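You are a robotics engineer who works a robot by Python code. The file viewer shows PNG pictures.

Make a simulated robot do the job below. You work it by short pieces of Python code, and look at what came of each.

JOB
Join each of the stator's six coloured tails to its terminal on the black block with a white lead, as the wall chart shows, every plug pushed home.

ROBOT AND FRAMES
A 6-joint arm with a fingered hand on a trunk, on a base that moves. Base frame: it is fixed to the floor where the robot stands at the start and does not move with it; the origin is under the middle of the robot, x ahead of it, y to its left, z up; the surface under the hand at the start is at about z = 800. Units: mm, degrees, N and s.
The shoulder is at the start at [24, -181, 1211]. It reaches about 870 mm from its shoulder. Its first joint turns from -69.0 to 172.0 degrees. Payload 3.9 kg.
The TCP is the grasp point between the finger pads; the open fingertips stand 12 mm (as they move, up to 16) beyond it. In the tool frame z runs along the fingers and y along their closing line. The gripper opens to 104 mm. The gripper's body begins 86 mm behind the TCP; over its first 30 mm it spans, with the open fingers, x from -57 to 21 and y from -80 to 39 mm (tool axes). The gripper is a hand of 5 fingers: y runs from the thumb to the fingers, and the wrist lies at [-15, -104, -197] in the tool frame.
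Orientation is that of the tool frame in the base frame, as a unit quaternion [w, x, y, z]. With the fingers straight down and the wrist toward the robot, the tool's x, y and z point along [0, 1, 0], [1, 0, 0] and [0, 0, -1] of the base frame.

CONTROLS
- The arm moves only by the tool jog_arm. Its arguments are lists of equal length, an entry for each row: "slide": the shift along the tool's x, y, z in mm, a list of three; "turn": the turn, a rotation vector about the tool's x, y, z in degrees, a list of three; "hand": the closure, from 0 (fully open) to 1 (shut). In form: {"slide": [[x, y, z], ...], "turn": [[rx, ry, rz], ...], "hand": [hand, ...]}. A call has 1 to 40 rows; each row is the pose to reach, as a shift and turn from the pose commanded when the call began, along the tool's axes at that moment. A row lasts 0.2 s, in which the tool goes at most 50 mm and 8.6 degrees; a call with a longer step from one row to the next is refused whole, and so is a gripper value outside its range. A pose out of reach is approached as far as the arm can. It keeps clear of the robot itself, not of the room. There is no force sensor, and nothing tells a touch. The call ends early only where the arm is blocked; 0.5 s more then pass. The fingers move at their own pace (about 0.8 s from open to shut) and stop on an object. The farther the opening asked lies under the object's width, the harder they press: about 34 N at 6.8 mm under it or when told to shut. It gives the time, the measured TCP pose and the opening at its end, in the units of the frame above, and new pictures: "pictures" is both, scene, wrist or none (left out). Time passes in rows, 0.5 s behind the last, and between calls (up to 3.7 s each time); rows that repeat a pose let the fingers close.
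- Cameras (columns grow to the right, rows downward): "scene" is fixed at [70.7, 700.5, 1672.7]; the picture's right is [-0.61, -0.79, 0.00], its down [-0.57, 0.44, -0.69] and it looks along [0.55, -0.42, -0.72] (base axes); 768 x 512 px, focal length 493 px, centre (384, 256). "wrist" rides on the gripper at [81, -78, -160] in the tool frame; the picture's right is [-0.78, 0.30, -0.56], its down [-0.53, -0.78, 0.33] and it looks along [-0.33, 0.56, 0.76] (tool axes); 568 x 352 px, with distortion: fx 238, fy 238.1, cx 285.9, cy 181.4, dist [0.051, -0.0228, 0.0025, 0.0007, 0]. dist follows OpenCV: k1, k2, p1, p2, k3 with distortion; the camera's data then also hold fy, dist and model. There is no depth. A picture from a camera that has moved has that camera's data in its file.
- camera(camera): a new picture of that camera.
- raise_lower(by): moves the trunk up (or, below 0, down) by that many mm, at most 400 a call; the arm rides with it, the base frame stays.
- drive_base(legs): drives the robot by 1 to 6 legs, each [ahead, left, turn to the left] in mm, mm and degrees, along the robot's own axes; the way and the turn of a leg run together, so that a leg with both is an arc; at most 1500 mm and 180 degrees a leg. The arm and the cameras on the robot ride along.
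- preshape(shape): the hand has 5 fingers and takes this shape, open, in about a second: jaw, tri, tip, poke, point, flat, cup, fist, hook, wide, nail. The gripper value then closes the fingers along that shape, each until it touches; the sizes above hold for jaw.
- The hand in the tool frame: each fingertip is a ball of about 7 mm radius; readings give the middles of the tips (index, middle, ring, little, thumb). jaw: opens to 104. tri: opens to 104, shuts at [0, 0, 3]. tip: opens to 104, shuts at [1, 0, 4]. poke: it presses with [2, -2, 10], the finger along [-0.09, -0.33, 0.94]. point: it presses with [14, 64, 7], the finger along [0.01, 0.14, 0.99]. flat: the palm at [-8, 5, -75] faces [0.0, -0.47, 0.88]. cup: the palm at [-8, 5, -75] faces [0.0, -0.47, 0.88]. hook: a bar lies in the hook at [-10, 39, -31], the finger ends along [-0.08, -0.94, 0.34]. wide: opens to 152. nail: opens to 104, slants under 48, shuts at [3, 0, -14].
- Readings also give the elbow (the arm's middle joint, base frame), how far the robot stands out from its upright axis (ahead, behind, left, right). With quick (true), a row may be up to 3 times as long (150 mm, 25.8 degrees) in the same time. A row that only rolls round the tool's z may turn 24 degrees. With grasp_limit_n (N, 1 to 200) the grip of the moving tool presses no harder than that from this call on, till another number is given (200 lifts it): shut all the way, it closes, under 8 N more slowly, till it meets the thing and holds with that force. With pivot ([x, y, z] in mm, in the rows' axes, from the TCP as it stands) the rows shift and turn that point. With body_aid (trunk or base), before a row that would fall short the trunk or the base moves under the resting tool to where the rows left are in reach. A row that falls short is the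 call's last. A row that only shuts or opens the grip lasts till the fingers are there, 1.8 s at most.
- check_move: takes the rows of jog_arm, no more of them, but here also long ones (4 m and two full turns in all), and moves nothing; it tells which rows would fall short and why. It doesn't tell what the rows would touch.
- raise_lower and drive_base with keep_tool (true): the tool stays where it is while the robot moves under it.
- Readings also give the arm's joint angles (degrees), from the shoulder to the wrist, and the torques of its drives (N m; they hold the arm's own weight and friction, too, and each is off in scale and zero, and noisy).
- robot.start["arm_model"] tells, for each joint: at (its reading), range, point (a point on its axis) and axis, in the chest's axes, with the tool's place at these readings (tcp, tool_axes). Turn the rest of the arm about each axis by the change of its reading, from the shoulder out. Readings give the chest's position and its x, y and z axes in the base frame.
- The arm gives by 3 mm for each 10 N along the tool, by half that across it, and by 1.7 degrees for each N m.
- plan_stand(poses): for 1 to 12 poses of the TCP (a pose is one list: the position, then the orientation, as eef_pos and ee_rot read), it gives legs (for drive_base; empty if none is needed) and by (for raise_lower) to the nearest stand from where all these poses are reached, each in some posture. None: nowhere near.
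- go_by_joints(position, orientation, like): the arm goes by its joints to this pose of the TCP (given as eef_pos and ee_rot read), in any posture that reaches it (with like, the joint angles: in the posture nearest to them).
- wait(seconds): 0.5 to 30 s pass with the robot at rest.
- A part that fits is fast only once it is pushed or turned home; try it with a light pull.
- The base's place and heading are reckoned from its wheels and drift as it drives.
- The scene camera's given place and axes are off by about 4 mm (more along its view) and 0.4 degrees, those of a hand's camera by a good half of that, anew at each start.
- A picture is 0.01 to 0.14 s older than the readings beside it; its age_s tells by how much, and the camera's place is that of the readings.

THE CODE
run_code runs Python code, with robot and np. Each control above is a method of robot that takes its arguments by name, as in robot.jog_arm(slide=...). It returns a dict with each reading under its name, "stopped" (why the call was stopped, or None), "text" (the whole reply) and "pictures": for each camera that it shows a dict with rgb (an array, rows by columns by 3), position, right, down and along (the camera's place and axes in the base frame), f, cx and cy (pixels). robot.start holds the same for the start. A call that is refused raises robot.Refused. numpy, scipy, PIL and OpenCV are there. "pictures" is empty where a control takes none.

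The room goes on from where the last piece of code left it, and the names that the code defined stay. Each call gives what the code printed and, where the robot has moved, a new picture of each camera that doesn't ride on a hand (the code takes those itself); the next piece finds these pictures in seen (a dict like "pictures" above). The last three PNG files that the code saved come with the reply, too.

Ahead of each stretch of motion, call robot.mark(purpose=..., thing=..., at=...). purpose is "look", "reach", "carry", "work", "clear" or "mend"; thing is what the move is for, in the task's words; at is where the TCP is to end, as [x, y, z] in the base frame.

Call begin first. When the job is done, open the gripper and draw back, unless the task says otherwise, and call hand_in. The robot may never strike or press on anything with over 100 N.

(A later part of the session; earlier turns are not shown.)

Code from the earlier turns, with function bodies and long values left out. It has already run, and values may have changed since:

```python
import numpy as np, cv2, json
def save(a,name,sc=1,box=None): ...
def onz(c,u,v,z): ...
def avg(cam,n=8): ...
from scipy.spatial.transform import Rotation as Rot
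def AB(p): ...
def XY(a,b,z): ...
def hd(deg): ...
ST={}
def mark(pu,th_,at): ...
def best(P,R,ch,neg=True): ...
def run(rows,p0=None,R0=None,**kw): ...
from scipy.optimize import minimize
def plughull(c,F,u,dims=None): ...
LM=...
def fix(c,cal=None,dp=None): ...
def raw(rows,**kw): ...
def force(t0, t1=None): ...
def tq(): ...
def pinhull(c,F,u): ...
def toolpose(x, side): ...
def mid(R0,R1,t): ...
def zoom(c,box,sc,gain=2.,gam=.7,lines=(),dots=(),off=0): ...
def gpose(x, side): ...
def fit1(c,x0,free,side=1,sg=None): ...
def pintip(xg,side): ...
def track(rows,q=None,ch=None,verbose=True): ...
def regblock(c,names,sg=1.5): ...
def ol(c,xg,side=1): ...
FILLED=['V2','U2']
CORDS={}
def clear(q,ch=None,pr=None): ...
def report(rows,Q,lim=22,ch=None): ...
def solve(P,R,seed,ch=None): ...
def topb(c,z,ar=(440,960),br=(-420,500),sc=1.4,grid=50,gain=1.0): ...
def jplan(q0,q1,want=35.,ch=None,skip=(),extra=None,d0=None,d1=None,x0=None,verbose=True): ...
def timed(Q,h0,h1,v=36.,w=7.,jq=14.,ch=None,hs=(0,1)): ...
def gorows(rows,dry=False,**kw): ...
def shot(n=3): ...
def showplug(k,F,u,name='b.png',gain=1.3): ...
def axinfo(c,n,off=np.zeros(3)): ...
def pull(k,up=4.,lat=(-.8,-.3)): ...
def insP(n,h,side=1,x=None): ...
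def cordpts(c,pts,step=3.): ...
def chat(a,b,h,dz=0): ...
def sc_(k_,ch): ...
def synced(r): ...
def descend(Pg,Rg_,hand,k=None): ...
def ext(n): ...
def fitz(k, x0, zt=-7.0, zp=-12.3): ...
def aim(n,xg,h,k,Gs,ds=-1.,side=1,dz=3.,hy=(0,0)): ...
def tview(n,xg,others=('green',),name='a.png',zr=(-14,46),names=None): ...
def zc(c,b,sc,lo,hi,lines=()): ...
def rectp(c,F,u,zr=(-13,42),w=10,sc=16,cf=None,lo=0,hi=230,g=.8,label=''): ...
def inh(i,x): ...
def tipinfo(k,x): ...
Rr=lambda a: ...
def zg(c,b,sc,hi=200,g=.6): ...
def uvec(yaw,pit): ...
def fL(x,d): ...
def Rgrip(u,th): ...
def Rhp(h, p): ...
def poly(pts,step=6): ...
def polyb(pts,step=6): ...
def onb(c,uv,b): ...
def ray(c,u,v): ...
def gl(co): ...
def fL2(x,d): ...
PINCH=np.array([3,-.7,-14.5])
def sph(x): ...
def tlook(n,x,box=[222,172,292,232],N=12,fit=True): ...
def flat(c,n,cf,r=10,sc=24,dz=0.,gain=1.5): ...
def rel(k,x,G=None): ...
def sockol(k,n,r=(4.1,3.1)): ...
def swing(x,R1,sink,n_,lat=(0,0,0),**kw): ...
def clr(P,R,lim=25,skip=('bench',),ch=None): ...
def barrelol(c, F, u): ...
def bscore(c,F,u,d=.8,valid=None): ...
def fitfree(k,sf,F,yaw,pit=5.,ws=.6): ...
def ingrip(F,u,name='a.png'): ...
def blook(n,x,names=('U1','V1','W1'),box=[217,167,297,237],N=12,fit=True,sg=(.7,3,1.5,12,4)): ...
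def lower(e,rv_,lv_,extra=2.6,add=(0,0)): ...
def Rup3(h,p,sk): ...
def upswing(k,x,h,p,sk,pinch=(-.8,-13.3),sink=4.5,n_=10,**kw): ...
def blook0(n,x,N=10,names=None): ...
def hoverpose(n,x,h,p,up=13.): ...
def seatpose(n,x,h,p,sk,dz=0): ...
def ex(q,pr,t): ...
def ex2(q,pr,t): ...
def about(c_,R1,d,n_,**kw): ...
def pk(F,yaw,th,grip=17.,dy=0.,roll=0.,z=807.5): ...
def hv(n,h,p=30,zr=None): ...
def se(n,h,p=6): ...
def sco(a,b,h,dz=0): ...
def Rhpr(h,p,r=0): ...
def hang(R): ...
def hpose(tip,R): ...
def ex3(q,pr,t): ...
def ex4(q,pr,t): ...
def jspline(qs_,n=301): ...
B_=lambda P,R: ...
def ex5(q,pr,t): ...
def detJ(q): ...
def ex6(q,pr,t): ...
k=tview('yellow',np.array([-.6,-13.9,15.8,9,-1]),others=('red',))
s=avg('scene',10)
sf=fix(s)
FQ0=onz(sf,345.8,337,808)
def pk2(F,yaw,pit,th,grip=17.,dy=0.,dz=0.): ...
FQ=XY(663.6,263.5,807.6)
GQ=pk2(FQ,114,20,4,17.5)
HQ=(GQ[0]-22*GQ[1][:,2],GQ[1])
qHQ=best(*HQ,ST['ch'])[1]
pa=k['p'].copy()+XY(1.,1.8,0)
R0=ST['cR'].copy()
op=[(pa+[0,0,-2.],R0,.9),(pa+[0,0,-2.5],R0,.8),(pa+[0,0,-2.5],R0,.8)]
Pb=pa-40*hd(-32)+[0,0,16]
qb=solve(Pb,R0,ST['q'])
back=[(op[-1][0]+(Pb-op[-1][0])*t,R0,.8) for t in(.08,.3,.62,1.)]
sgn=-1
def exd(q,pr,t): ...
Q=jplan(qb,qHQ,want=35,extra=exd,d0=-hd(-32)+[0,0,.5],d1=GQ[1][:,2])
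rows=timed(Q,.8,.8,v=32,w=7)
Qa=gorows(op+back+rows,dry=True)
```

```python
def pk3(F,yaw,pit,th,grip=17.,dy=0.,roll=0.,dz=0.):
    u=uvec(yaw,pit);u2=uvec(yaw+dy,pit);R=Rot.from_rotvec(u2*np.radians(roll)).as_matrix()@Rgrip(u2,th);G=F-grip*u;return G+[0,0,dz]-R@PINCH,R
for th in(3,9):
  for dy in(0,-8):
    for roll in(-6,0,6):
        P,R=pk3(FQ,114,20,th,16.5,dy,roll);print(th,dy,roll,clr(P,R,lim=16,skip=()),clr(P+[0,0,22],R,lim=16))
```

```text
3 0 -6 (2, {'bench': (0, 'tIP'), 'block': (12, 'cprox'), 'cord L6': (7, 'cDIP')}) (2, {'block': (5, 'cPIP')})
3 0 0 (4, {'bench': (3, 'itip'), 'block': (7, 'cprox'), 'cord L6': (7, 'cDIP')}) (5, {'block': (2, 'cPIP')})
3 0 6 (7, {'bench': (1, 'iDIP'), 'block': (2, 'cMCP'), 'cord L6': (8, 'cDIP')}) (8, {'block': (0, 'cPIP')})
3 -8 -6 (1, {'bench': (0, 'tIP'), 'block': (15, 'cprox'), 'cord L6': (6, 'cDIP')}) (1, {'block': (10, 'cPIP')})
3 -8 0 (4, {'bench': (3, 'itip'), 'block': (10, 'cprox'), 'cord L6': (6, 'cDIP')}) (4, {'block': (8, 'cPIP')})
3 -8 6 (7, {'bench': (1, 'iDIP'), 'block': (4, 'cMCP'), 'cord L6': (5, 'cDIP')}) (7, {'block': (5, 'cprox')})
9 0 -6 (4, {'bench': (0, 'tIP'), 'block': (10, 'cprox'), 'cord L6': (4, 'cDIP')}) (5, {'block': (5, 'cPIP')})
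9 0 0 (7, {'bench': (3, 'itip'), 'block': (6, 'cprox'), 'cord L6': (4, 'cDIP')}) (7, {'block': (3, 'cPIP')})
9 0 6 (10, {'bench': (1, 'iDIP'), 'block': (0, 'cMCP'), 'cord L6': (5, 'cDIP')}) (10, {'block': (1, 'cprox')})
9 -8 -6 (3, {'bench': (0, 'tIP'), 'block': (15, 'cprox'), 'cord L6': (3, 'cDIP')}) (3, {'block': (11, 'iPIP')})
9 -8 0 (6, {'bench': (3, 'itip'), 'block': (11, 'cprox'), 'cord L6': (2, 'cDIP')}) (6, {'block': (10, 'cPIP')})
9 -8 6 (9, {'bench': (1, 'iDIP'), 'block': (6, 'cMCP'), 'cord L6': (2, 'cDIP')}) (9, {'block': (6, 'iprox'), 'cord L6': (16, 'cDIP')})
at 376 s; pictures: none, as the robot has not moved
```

```python
GQ=pk3(FQ,114,20,5,16.5,-8,-1);HQ=(GQ[0]+XY(-7,-3,21),GQ[1]);qHQ=best(*HQ,ST['ch'])[1];print(clr(*HQ,lim=25),clr(*GQ,lim=25))
Q=jplan(qb,qHQ,want=35,extra=exd,d0=-hd(-32)+[0,0,.5],d1=XY(.3,.2,-1))
rows=timed(Q,.8,.8,v=32,w=7)
gorows(op+back+rows,dry=True)
mark('clear','plug in the yellow tail',Pb)
run(op+back,ST['cp'],ST['cR'])
k=shot(4);save(zoom(k,[120,60,420,320],4.5,gain=1.6),'a.png')
s=avg('scene',3);save(zoom(s,[280,150,440,300],8,gain=1.3),'b.png')
```

```text
(3, {'block': (16, 'cPIP'), 'cord L6': (16, 'itip')}) (4, {'block': (11, 'cprox'), 'cord L6': (5, 'cDIP')})
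via [ -6.  -1.  25.  -5.   1.  -8. -24.  -2.  45.  45.  21. -10.] cost 12.1
rows 25 err 0 maxstep 6.7 margin 16.0 body 1.5 21 min|q6| 50.0 minq4 89.0 end [ 18.6  -6.4  89.1 -35.4 -77.1  22.4]
  near: {'green': (23, 'iDIP', 2), 'yellow': (8, 'ttip', 1), 'pink': (16, 'palm', 1), 'blue': (11, 'iMCP', 3), 'plug green': (21, 'iDIP', 0), 'plug yellow': (0, 'ttip', 0), 'cord G': (29, 'iDIP', 0), 'cord W2': (23, 'iPIP', 2), 'cord L6': (12, 'itip', 2), 'block': (16, 'cPIP', 24), 'bench': (24, 'itip', 24)}
every row is in reach
fingertips at the last pose, as now bent (base frame): [[597.0, 395.0, 835.0], [586.0, 389.0, 881.0], [592.0, 375.0, 892.0], [596.0, 366.0, 900.0], [579.0, 385.0, 836.0]]
t 378.3 stopped None pos [732.1, 237.3, 1020.7] AB [ 766.8   65.2 1020.7] gap 21.7 tips [3.3, 18.0, -14.5] [3.3, -18.9, -15.0] 
  q [-1.2, 26.3, 0.0, 114.1, -40.5, -55.2, -21.3] tq [6.11, 8.96, 0.82, 5.54, -0.96, 0.58, 0.1] chest [74.5, 88.8, 1240.2]
  miss [-2.1 -0.6  1.9] [ 0. -0. -0.]
at 378 s; pictures: scene, a.png, b.png
```

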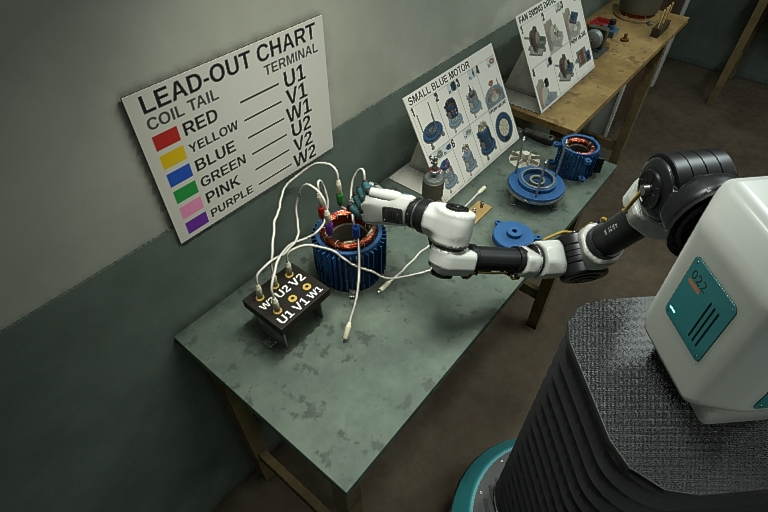

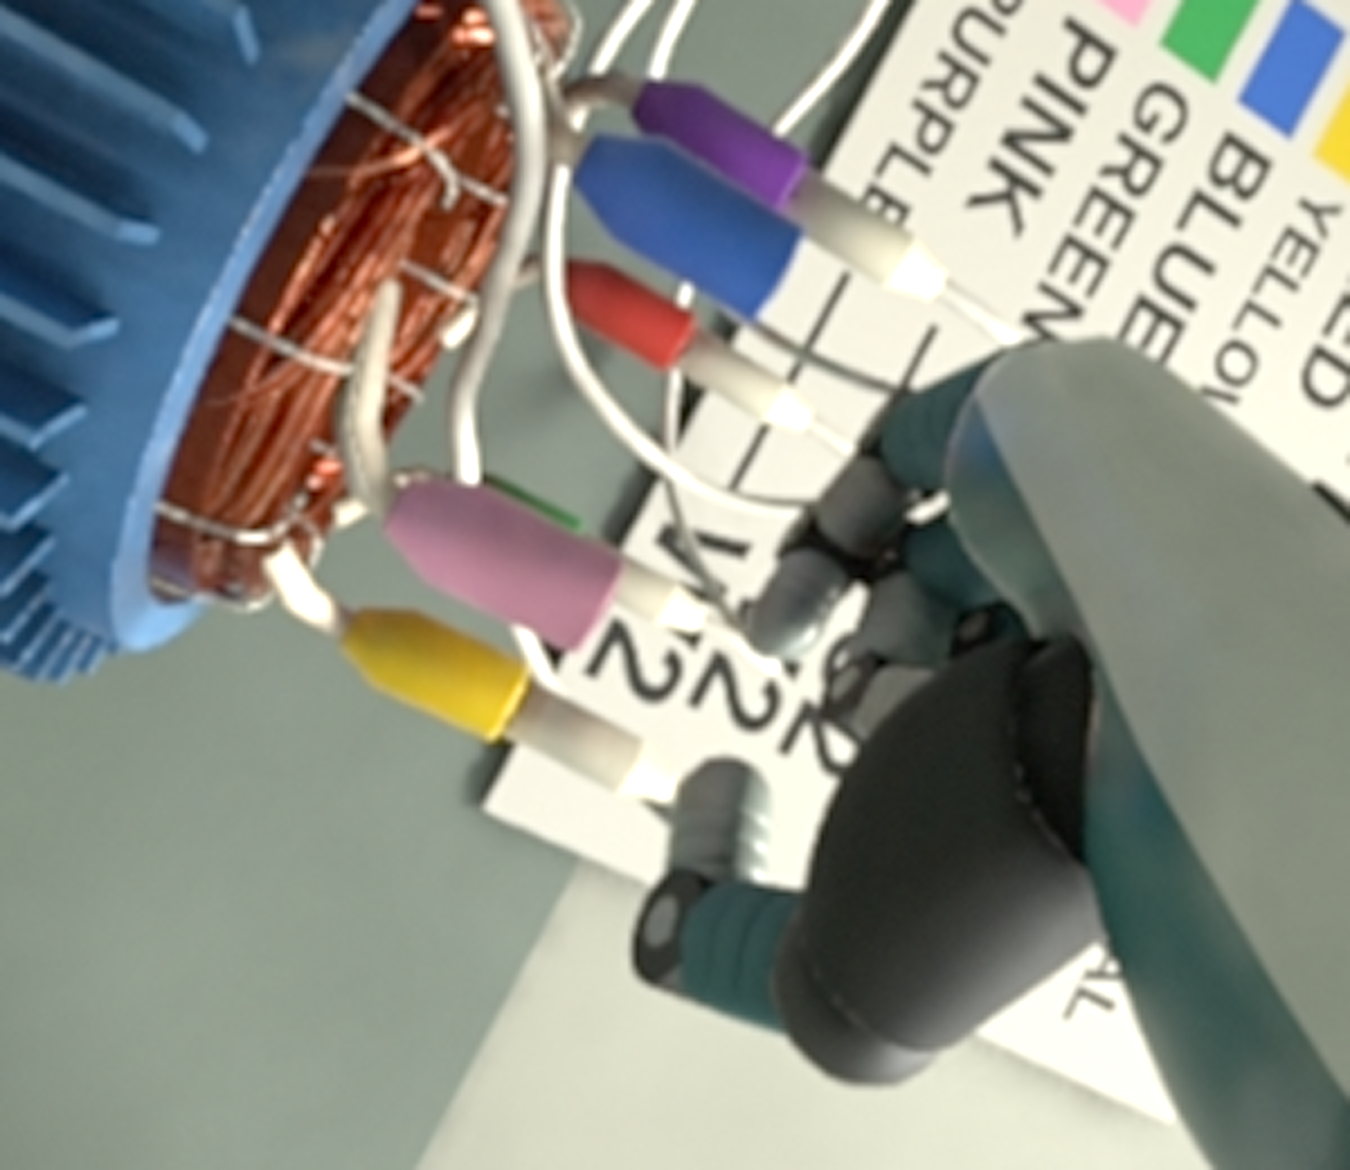

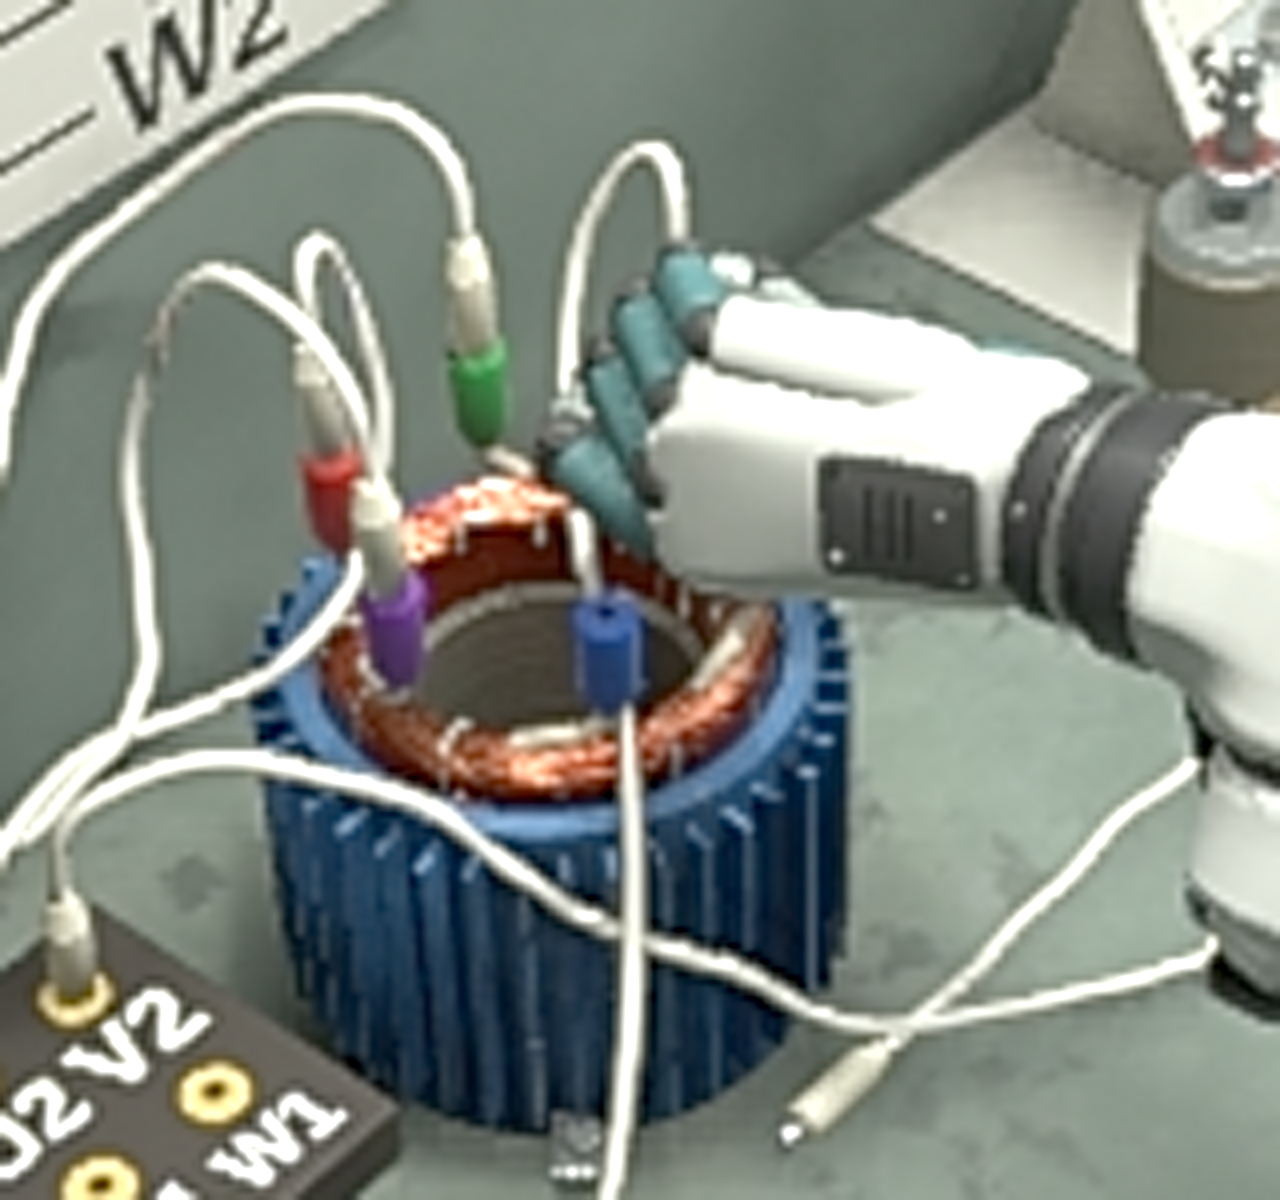

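```python
mark('reach','free plug of the yellow lead',GQ[0])
gorows(rows)
s=avg('scene',6);sf2=fix(s)
k=shot(8);F,u,yaw,pit=fitfree(k,sf,FQ,114,pit=20.);showplug(k,F,u,'a.png',gain=1.5)
save(zoom(s,[260,220,460,400],7,gain=1.3),'b.png')
save(cv2.resize(k['rgb'],None,fx=2.5,fy=2.5,interpolation=cv2.INTER_CUBIC),'c.png')
```

```text
rows 18 err 0 maxstep 6.7 margin 17.0 body 1.7 14 min|q6| 55.0 minq4 89.0 end [ 18.4  -6.1  89.1 -35.1 -77.   22.4]
  near: {'pink': (29, 'ttip', 0), 'block': (16, 'cPIP', 17), 'cord L6': (16, 'itip', 16), 'bench': (24, 'itip', 17)}
t 383.0 stopped None pos [592.3, 384.0, 823.2] AB [663.9 239.8 823.2] gap 21.7 tips [3.3, 18.0, -14.5] [3.3, -18.9, -15.0] 
  q [18.0, -6.5, 0.0, 90.7, -35.4, -77.6, 21.7] tq [10.2, 0.74, 0.74, 6.65, -1.17, 0.7, -0.04] chest [75.7, 88.8, 1237.9]
  miss [-1.3 -1.1  2.2] [-0.1 -0.1  0.1]
F [662.  268.3 807.9] yaw 112.3 pitch 27.8 scene shift [ 0.9 -3.3] 63.9
at 383 s; pictures: scene, a.png, b.png, c.png
```

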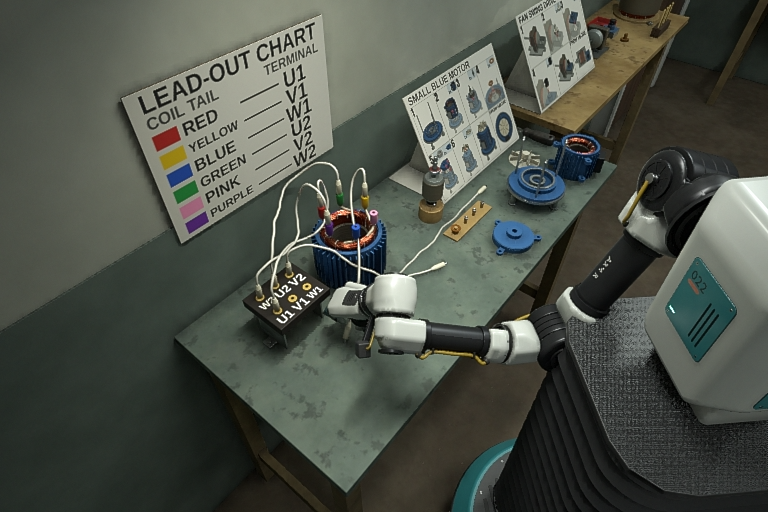

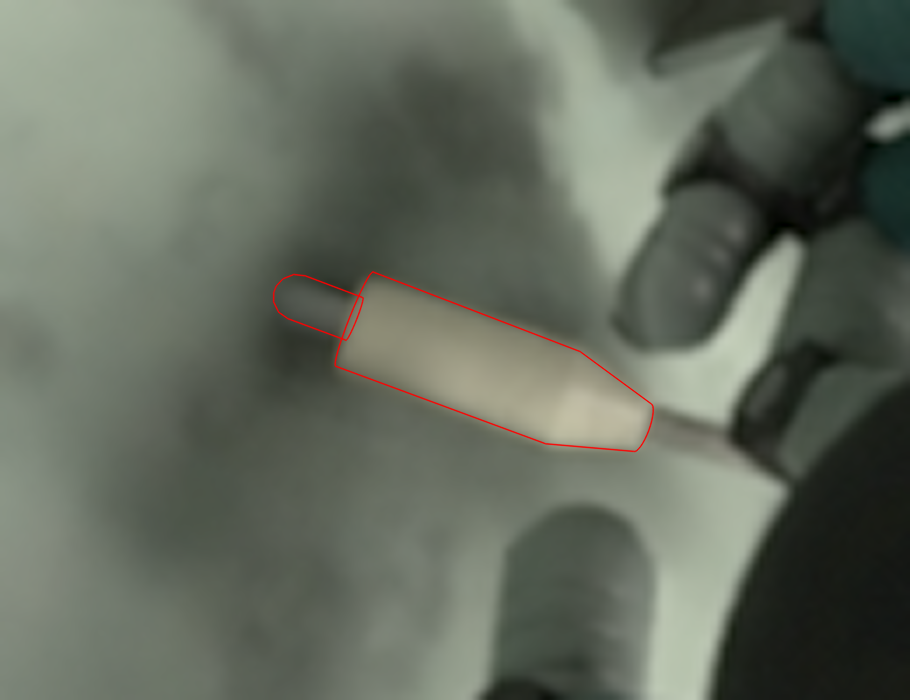

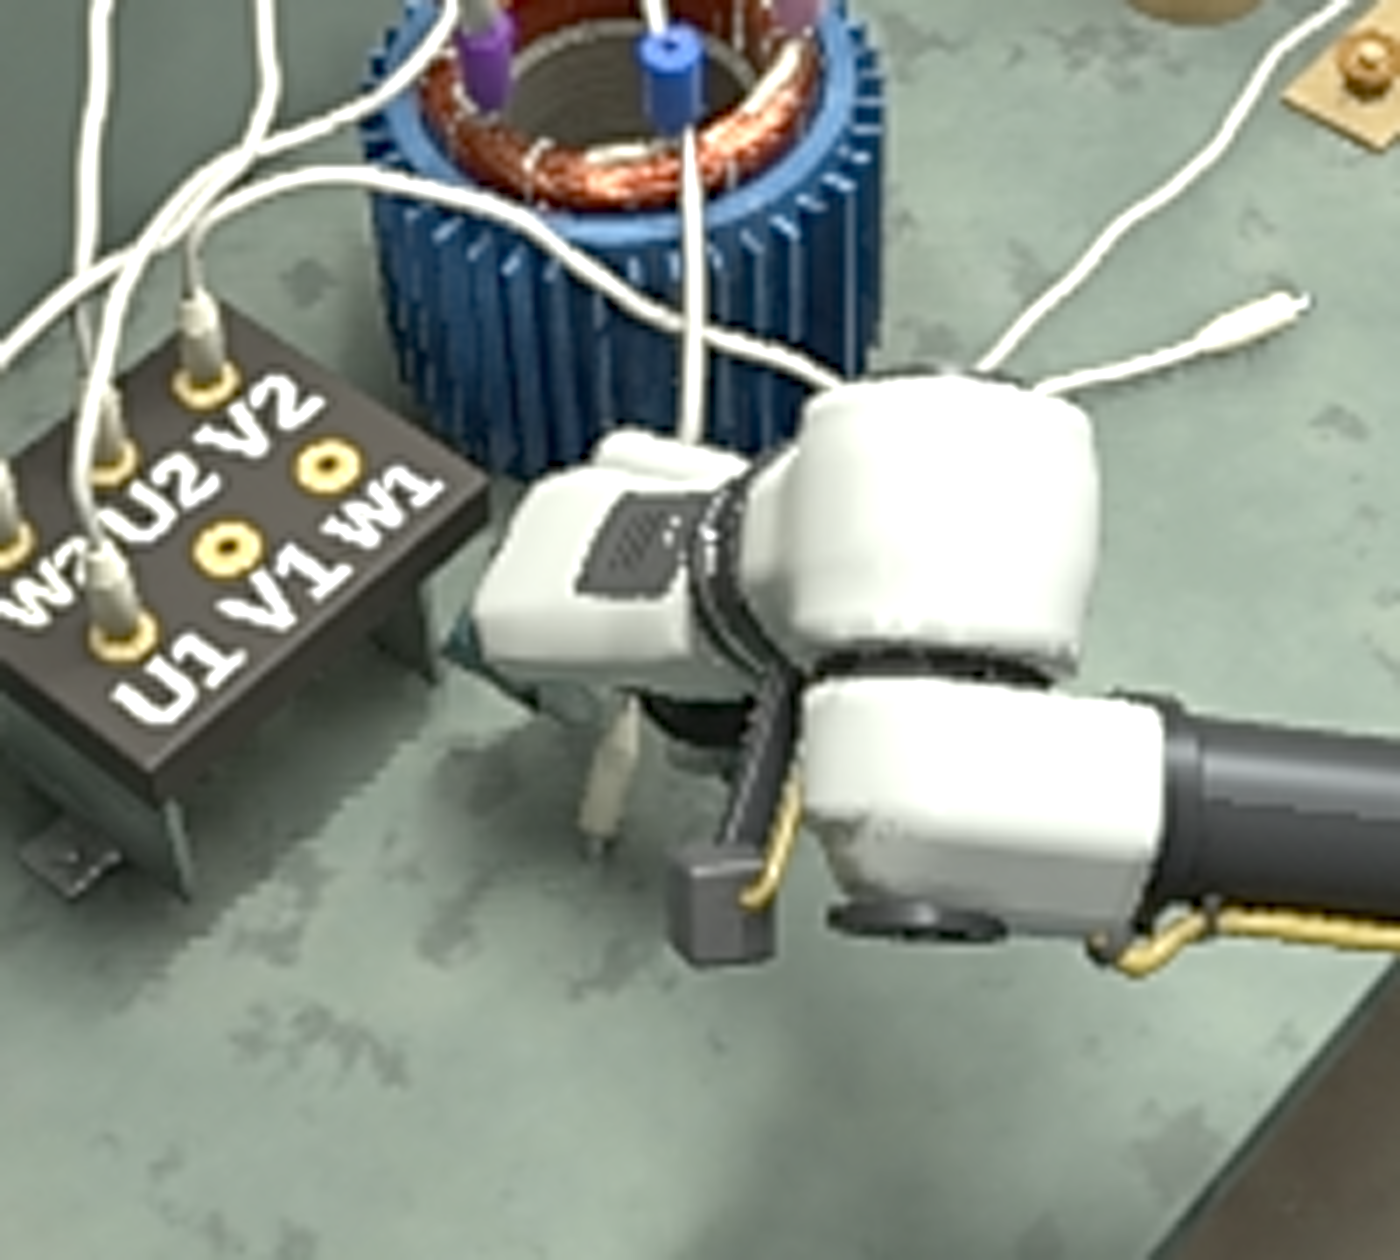

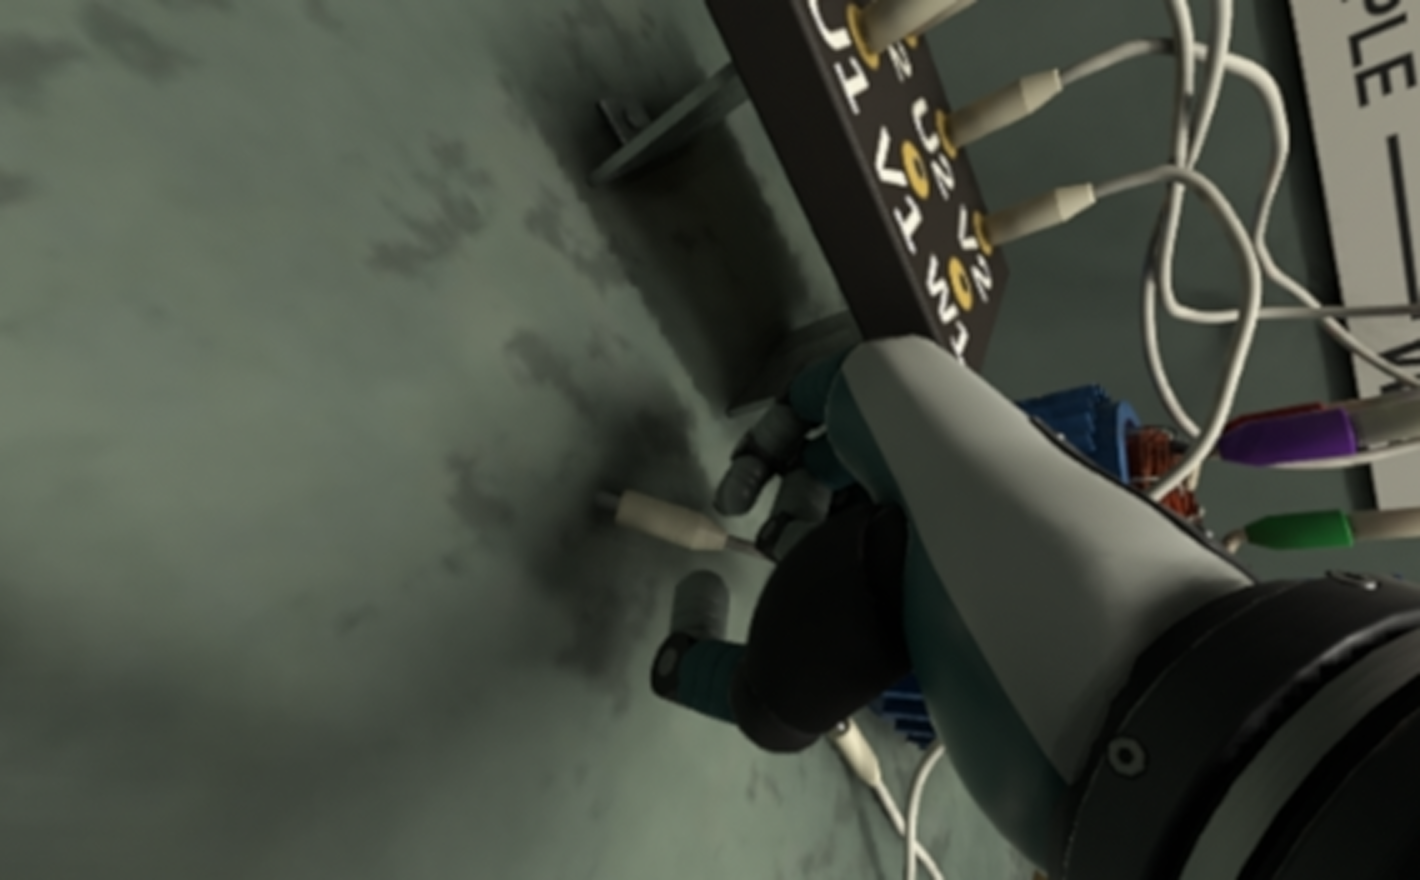

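```python
d=regblock(k,['V1','W1'],sg=4)
Pg,Rg_=pk3(F,yaw,pit,10,17.,-6,-1);print(clr(Pg,Rg_,lim=20,skip=()))
mark('reach','free plug of the yellow lead',Pg)
p0=ST['cp'].copy();dd=Pg-k['p'];R1=Rg_@k['R'].T@ST['cR'];print(AB(dd))
rows=[(p0+dd*[a_,a_,0]+[0,0,dd[2]*b_],mid(ST['cR'],R1,a_),.8) for a_,b_ in((.45,.12),(.85,.4),(1,.72),(1,.93),(1,1))]
Q,ok=track(rows);report(rows,Q,lim=14);t0=tq()
raw(rows);print(force(t0))
k=ingrip(F,u)
```

```text
camera shift (a,b,z) [-1.51, -4.02, 1.24] corr 0.937 ['V1', 'W1']
(2, {'bench': (6, 'itip'), 'block': (12, 'cprox'), 'cord L6': (11, 'cDIP')})
[  6.8   7.7 -19.6]
rows 5 err 0 maxstep 3.3 margin 16.0 body 2.1 0 min|q6| 74.0 minq4 83.0 end [ 19.9  -6.8  82.7 -38.3 -74.   24.2]
  near: {'block': (9, 'cPIP', 1), 'bench': (4, 'itip', 4), 'cord L6': (10, 'cDIP', 4)}
t 384.5 stopped None pos [598.2, 392.4, 802.7] AB [671.6 246.6 802.7] gap 21.7 tips [3.3, 18.0, -14.5] [3.3, -18.9, -15.0] 
  q [19.4, -6.7, 0.0, 84.0, -38.1, -74.5, 23.9] tq [10.62, 0.53, 0.62, 7.02, -1.22, 0.62, -0.11] chest [75.7, 88.9, 1237.9]
  miss [-0.2 -1.8  1.3] [ 0.3  0.2 -0.1]
[ 1.2  0.  -1.3]
axis at x=3 [  3.   -0.4 -14.9] grip 18.2 pitch 10.4 skew -5.5
at 385 s; pictures: scene, a.png
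```

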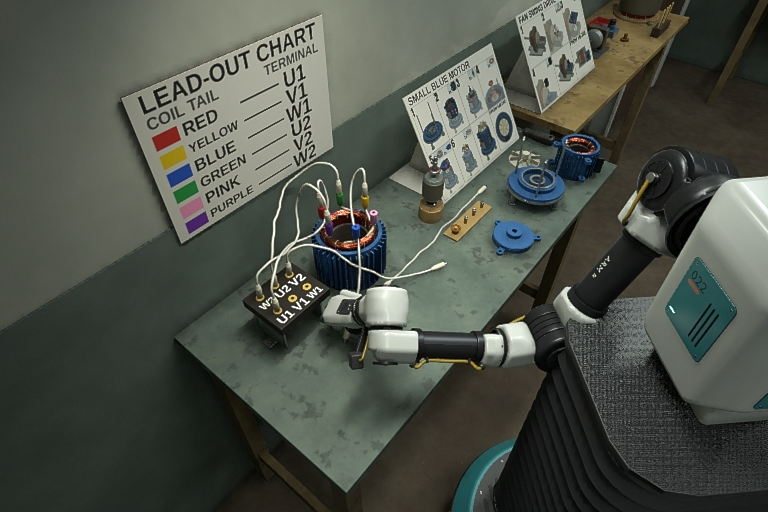

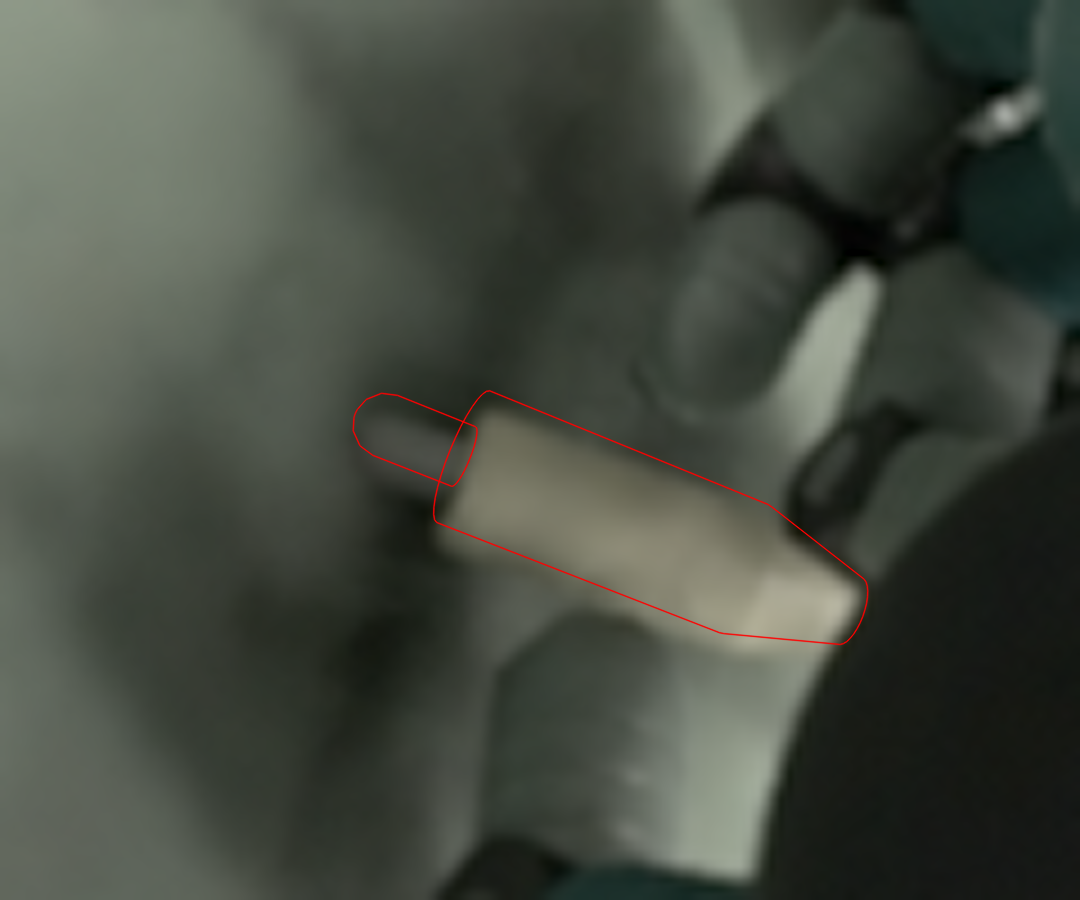

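```python
F2,u2,yaw2,pit2=fitfree(k,sf,F,yaw,pit=pit)
def intoolp(k,F,u):
    Ft=k['R'].T@(F-k['p']);ut_=k['R'].T@u;print('axis at x=3',Ft+ut_*(3-Ft[0])/ut_[0],'grip',round((Ft[0]-3)/ut_[0],1),'pitch',np.degrees(np.arcsin(ut_[2])).round(1),'skew',np.degrees(np.arcsin(ut_[1])).round(1))
intoolp(k,F2,u2)
F3,u3,yaw3,pit3=fitfree(k,None,F,yaw,pit=pit);intoolp(k,F3,u3)
kf=fix(k);save(zoom(k,[215,160,335,260],9,gain=2,lines=[plughull(kf,F2,u2),pinhull(kf,F2,u2)]),'a.png')
s=avg('scene',8);save(zoom(s,[315,290,385,360],14,gain=1.6),'b.png')
```

```text
F [661.3 267.4 807.6] yaw 113.1 pitch 25.6 scene shift [ 1.6 -2.7] 64.7
axis at x=3 [  3.   -1.1 -13.6] grip 17.5 pitch 8.3 skew -6.3
F [660.2 268.3 808. ] yaw 112.7 pitch 27.5 scene shift [-0.  0.] 22.4
axis at x=3 [  3.   -1.9 -15.2] grip 18.7 pitch 10.1 skew -5.8
at 385 s; pictures: a.png, b.png
```

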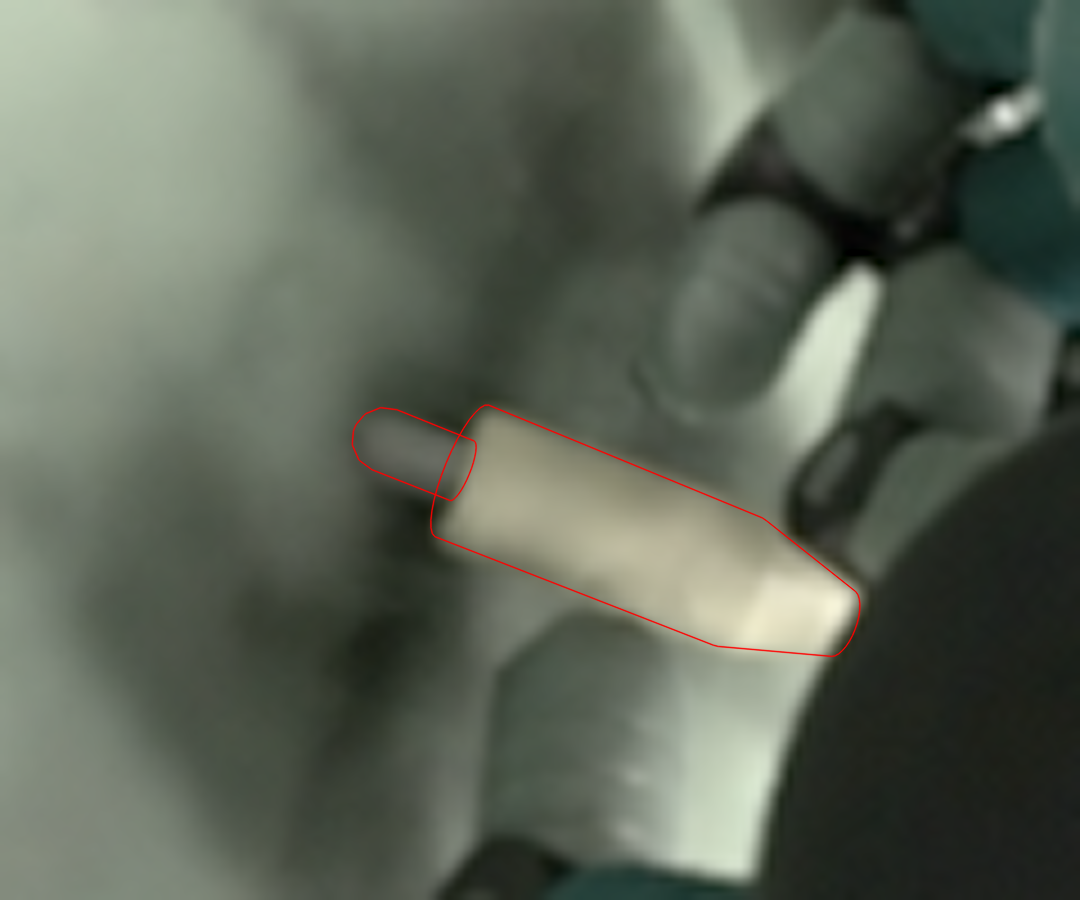

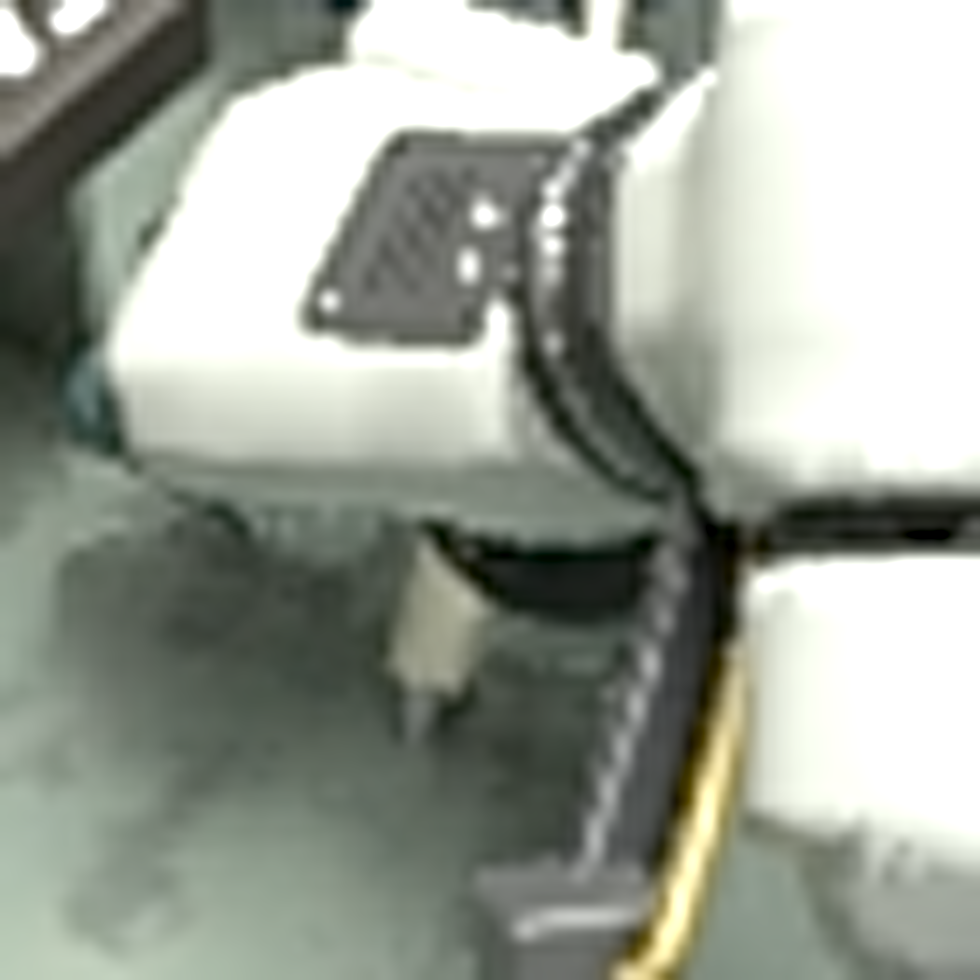

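```python
OFF=XY(1.3,3.8,-.8)
xg=np.array([-.8,-14.5,17.8,9,-5.]);ZR=-.1
for h in(18,22,26,30,34):
    P,R=hoverpose('V1',xg,h,36,14);print(h,clr(P,R,lim=22),clr(*hoverpose('V1',xg,h,36,-1),lim=22),clr(*seatpose('V1',xg,h,10,-3),lim=22))
for pos in[(680,270,960),(705,300,1085)]:
    L=[]
    for h in range(-60,31,15):
        for p in(30,45,60):
            for r in(-15,0,15,30):
                s0,q0=best(XY(*pos),Rhpr(h,p,r),ST['ch'])
                if s0>5:L.append((s0,h,p,r,round(detJ(q0),2)))
    print(pos,sorted(L)[::-1][:10])
print(np.round(AB(ST['cR'][:,2]),2),np.round(AB(ST['cR'][:,1]),2))
```

```text
18 (39, {'plug V2': (17, 'tIP'), 'plug U1': (-10, 'iDIP'), 'cord V2': (20, 'tIP'), 'cord W2': (20, 'cDIP'), 'cord L1': (-8, 'cPIP')}) (38, {'block': (16, 'tIP'), 'plug V2': (17, 'tIP'), 'plug U1': (-10, 'iDIP'), 'cord W2': (21, 'cDIP'), 'cord L1': (-9, 'cPIP')}) (16, {'block': (7, 'tIP'), 'plug U1': (0, 'iDIP'), 'cord L1': (12, 'iDIP')})
22 (41, {'plug V2': (16, 'tIP'), 'plug U1': (-9, 'iDIP'), 'cord V2': (19, 'tIP'), 'cord W2': (21, 'cDIP'), 'cord L1': (-7, 'cDIP')}) (41, {'block': (16, 'tIP'), 'plug V2': (16, 'tIP'), 'plug U1': (-9, 'iDIP'), 'cord V2': (21, 'tIP'), 'cord W2': (22, 'cDIP'), 'cord L1': (-8, 'cPIP')}) (18, {'block': (7, 'tIP'), 'plug U1': (2, 'iDIP'), 'cord L1': (13, 'iDIP')})
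26 (43, {'plug V2': (15, 'tIP'), 'plug U1': (-8, 'iDIP'), 'cord V2': (18, 'tIP'), 'cord W2': (19, 'tMCP'), 'cord L1': (-7, 'cDIP')}) (42, {'block': (16, 'tIP'), 'plug V2': (15, 'tIP'), 'plug U1': (-8, 'iDIP'), 'cord V2': (20, 'tIP'), 'cord L1': (-7, 'cmid')}) (20, {'block': (7, 'tIP'), 'stator': (20, 'wrist'), 'plug U1': (4, 'iDIP'), 'cord L1': (15, 'iDIP')})
30 (45, {'plug V2': (14, 'tIP'), 'plug U2': (20, 'tIP'), 'plug U1': (-6, 'iDIP'), 'cord V2': (17, 'tIP'), 'cord W2': (16, 'tMCP'), 'cord L1': (-7, 'cDIP')}) (44, {'block': (16, 'tIP'), 'blue': (20, 'wrist'), 'plug V2': (14, 'tIP'), 'plug U2': (20, 'tIP'), 'plug U1': (-6, 'iDIP'), 'cord V2': (20, 'tIP'), 'cord L1': (-7, 'cmid')}) (22, {'block': (7, 'tIP'), 'stator': (9, 'wrist'), 'plug V2': (21, 'tIP'), 'plug U1': (6, 'iDIP'), 'cord L1': (16, 'iDIP'), 'cord L6': (14, 'flange2')})
34 (46, {'plug V2': (14, 'tIP'), 'plug U2': (18, 'tIP'), 'plug U1': (-3, 'iDIP'), 'cord V2': (17, 'tIP'), 'cord G': (21, 'tIP'), 'cord W2': (14, 'tMCP'), 'cord L1': (-7, 'cDIP')}) (46, {'block': (16, 'tIP'), 'stator': (21, 'cam'), 'blue': (15, 'wrist'), 'plug V2': (14, 'tIP'), 'plug U2': (18, 'tIP'), 'plug U1': (-3, 'iDIP'), 'cord V2': (19, 'tIP'), 'cord G': (22, 'tIP'), 'cord L1': (-5, 'cmid')}) (25, {'block': (7, 'tIP'), 'stator': (-2, 'wrist'), 'blue': (12, 'wrist'), 'plug V2': (19, 'tIP'), 'plug U1': (9, 'iDIP'), 'cord L1': (18, 'iDIP'), 'cord L6': (6, 'flange2')})
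(680, 270, 960) [(29, 30, 60, 15, np.float64(-0.73)), (28, 30, 45, -15, np.float64(-0.73)), (26, 30, 60, 30, np.float64(-0.67)), (26, 15, 60, 15, np.float64(-0.72)), (26, 15, 60, 0, np.float64(-0.77)), (26, 15, 45, -15, np.float64(-0.73)), (25, 30, 60, 0, np.float64(-0.81)), (25, 30, 45, 0, np.float64(-0.66)), (25, 0, 60, 0, np.float64(-0.8)), (24, 15, 60, 30, np.float64(-0.7))]
(705, 300, 1085) [(25, 30, 60, 30, np.float64(-0.76)), (25, 30, 45, 15, np.float64(-0.67)), (24, 30, 30, -15, np.float64(-0.67)), (24, 15, 45, 15, np.float64(-0.7)), (23, 30, 45, 0, np.float64(-0.74)), (22, 30, 45, 30, np.float64(-0.62)), (22, 30, 30, 0, np.float64(-0.61)), (22, 15, 60, 30, np.float64(-0.79)), (22, 15, 45, 30, np.float64(-0.68)), (22, 15, 30, -15, np.float64(-0.71))]
[ 0.1 -0.3 -0.9] [1.  0.3 0. ]
at 385 s; pictures: none, as the robot has not moved
```

```python
xg=np.array([-.8,-14.5,17.8,19,-5.])
def hover2(n,x,h,p,r,up):
    R=Rhpr(h,p,r);return LM[n]+[0,0,ZR+up]-R@pintip(x,1),R
for h in(28,33,38):
  for p,r in((29,0),(29,-6),(29,6)):
    P,R=hover2('V1',xg,h,p,r,-1);uw=R@toolpose(gpose(xg,1),1)[1];print(h,p,r,'tilt',np.degrees(np.arccos(-uw[2])).round(),clr(P,R,lim=14),clr(*hover2('V1',xg,h,p,r,14),lim=14))
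  print('    seat',clr(*seatpose('V1',xg,h,19,-3),lim=20))
Fm=(F2+F3)/2;print(clr(*pk3(Fm,113,26.5,19,17.5,-5,-1),lim=20,skip=()))
```

```text
28 29 0 tilt 11.0 (43, {'plug U1': (1, 'iDIP'), 'cord L1': (6, 'cDIP')}) (44, {'plug U1': (1, 'iDIP'), 'cord L1': (3, 'cDIP')})
28 29 -6 tilt 14.0 (42, {'plug U1': (3, 'iDIP'), 'cord L1': (6, 'cDIP')}) (43, {'plug U1': (3, 'iDIP'), 'cord L1': (6, 'iDIP')})
28 29 6 tilt 10.0 (39, {'plug U1': (0, 'iDIP'), 'cord L1': (4, 'cmid')}) (40, {'plug U1': (0, 'iDIP'), 'cord L1': (1, 'cDIP')})
    seat (29, {'block': (8, 'tIP'), 'plug U1': (5, 'iDIP'), 'cord L1': (15, 'iDIP')})
33 29 0 tilt 11.0 (45, {'blue': (10, 'wrist'), 'plug U1': (4, 'iDIP'), 'cord L1': (6, 'cDIP')}) (47, {'plug U1': (4, 'iDIP'), 'cord L1': (4, 'cDIP')})
33 29 -6 tilt 14.0 (45, {'plug U1': (6, 'iDIP'), 'cord L1': (7, 'cDIP')}) (46, {'plug U1': (6, 'iDIP'), 'cord L1': (7, 'cDIP')})
33 29 6 tilt 10.0 (41, {'blue': (5, 'wrist'), 'plug U1': (2, 'iDIP'), 'cord L1': (5, 'cmid')}) (42, {'plug U1': (2, 'iDIP'), 'cord L1': (1, 'cDIP')})
    seat (32, {'block': (8, 'tIP'), 'stator': (13, 'wrist'), 'blue': (7, 'wrist'), 'plug U1': (8, 'iDIP'), 'cord L1': (18, 'iDIP'), 'cord L6': (14, 'wrist')})
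38 29 0 tilt 11.0 (48, {'stator': (10, 'cam'), 'blue': (1, 'wrist'), 'plug U1': (7, 'iDIP'), 'cord L1': (7, 'cDIP')}) (49, {'stator': (13, 'cam'), 'plug U1': (7, 'iDIP'), 'cord L1': (5, 'cDIP')})
38 29 -6 tilt 14.0 (47, {'stator': (4, 'cam'), 'blue': (10, 'wrist'), 'plug U1': (9, 'iDIP'), 'cord L1': (9, 'cDIP'), 'cord L6': (13, 'cam')}) (48, {'stator': (11, 'cam'), 'plug U1': (9, 'iDIP'), 'cord L1': (8, 'cDIP')})
38 29 6 tilt 10.0 (44, {'blue': (-5, 'wrist'), 'plug U1': (5, 'iDIP'), 'cord L1': (7, 'cmid')}) (45, {'blue': (7, 'wrist'), 'plug U1': (5, 'iDIP'), 'cord L1': (2, 'cDIP')})
    seat (35, {'block': (8, 'tIP'), 'stator': (1, 'wrist'), 'pink': (7, 'wrist'), 'blue': (-7, 'wrist'), 'plug V2': (18, 'tIP'), 'plug U1': (11, 'iDIP'), 'cord V2': (19, 'flange2'), 'cord L1': (20, 'iDIP'), 'cord L6': (2, 'wrist')})
(6, {'bench': (5, 'itip'), 'block': (11, 'cprox'), 'cord L6': (5, 'cDIP')})
at 385 s; pictures: none, as the robot has not moved
```

```python
Pg,Rg_=pk3(Fm,113,26.5,19,17.5,-5,-1,dz=-.4)
p0=ST['cp'].copy();R0=ST['cR'].copy();R1=Rg_@k['R'].T@R0
G0_=p0+R0@PINCH;G1_=G0_+(Pg+Rg_@PINCH)-(k['p']+k['R']@PINCH);print(AB(G1_-G0_))
rows=[]
for t in(.5,1.):
    R=mid(R0,R1,t);rows.append((G0_+(G1_-G0_)*t-R@PINCH,R,.8))
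raw(rows+[(rows[-1][0],rows[-1][1],.8),(rows[-1][0],rows[-1][1],1.)],grasp_limit_n=5)
k=shot(8);x,sc=fit1(k,xg,[0,1,2,3,4],sg=np.array([1,1.5,3,6,6]));print(x,sc,k['tips'])
box=[222,172,312,242]
save(np.hstack([zoom(k,box,10,gain=2),zoom(k,box,10,gain=2,lines=ol(k,x,1))]),'a.png')
```

```text
[-1.   0.2 -0.8]
t 386.5 stopped None pos [595.1, 395.5, 802.6] AB [669.3 250.3 802.6] gap 9.1 tips [3.2, 10.3, -14.4] [3.0, -12.7, -15.3] 
  q [16.5, -3.4, 0.0, 90.8, -25.6, -73.2, 23.3] tq [10.38, 1.19, 1.19, 6.74, -1.1, 0.79, 0.01] chest [75.8, 88.7, 1237.9]
  miss [-1.3 -0.9  3.1] [ 0.4 -0.   0.2]
[ -0.3 -15.2  16.8  17.8  -5.7] 65.13256397871734 [[3.2, 10.3, -14.4], [-7.9, -4.0, -49.5], [-24.9, -6.7, -57.7], [-35.8, -7.6, -63.7], [3.0, -12.7, -15.3]]
at 386 s; pictures: scene, a.png
```

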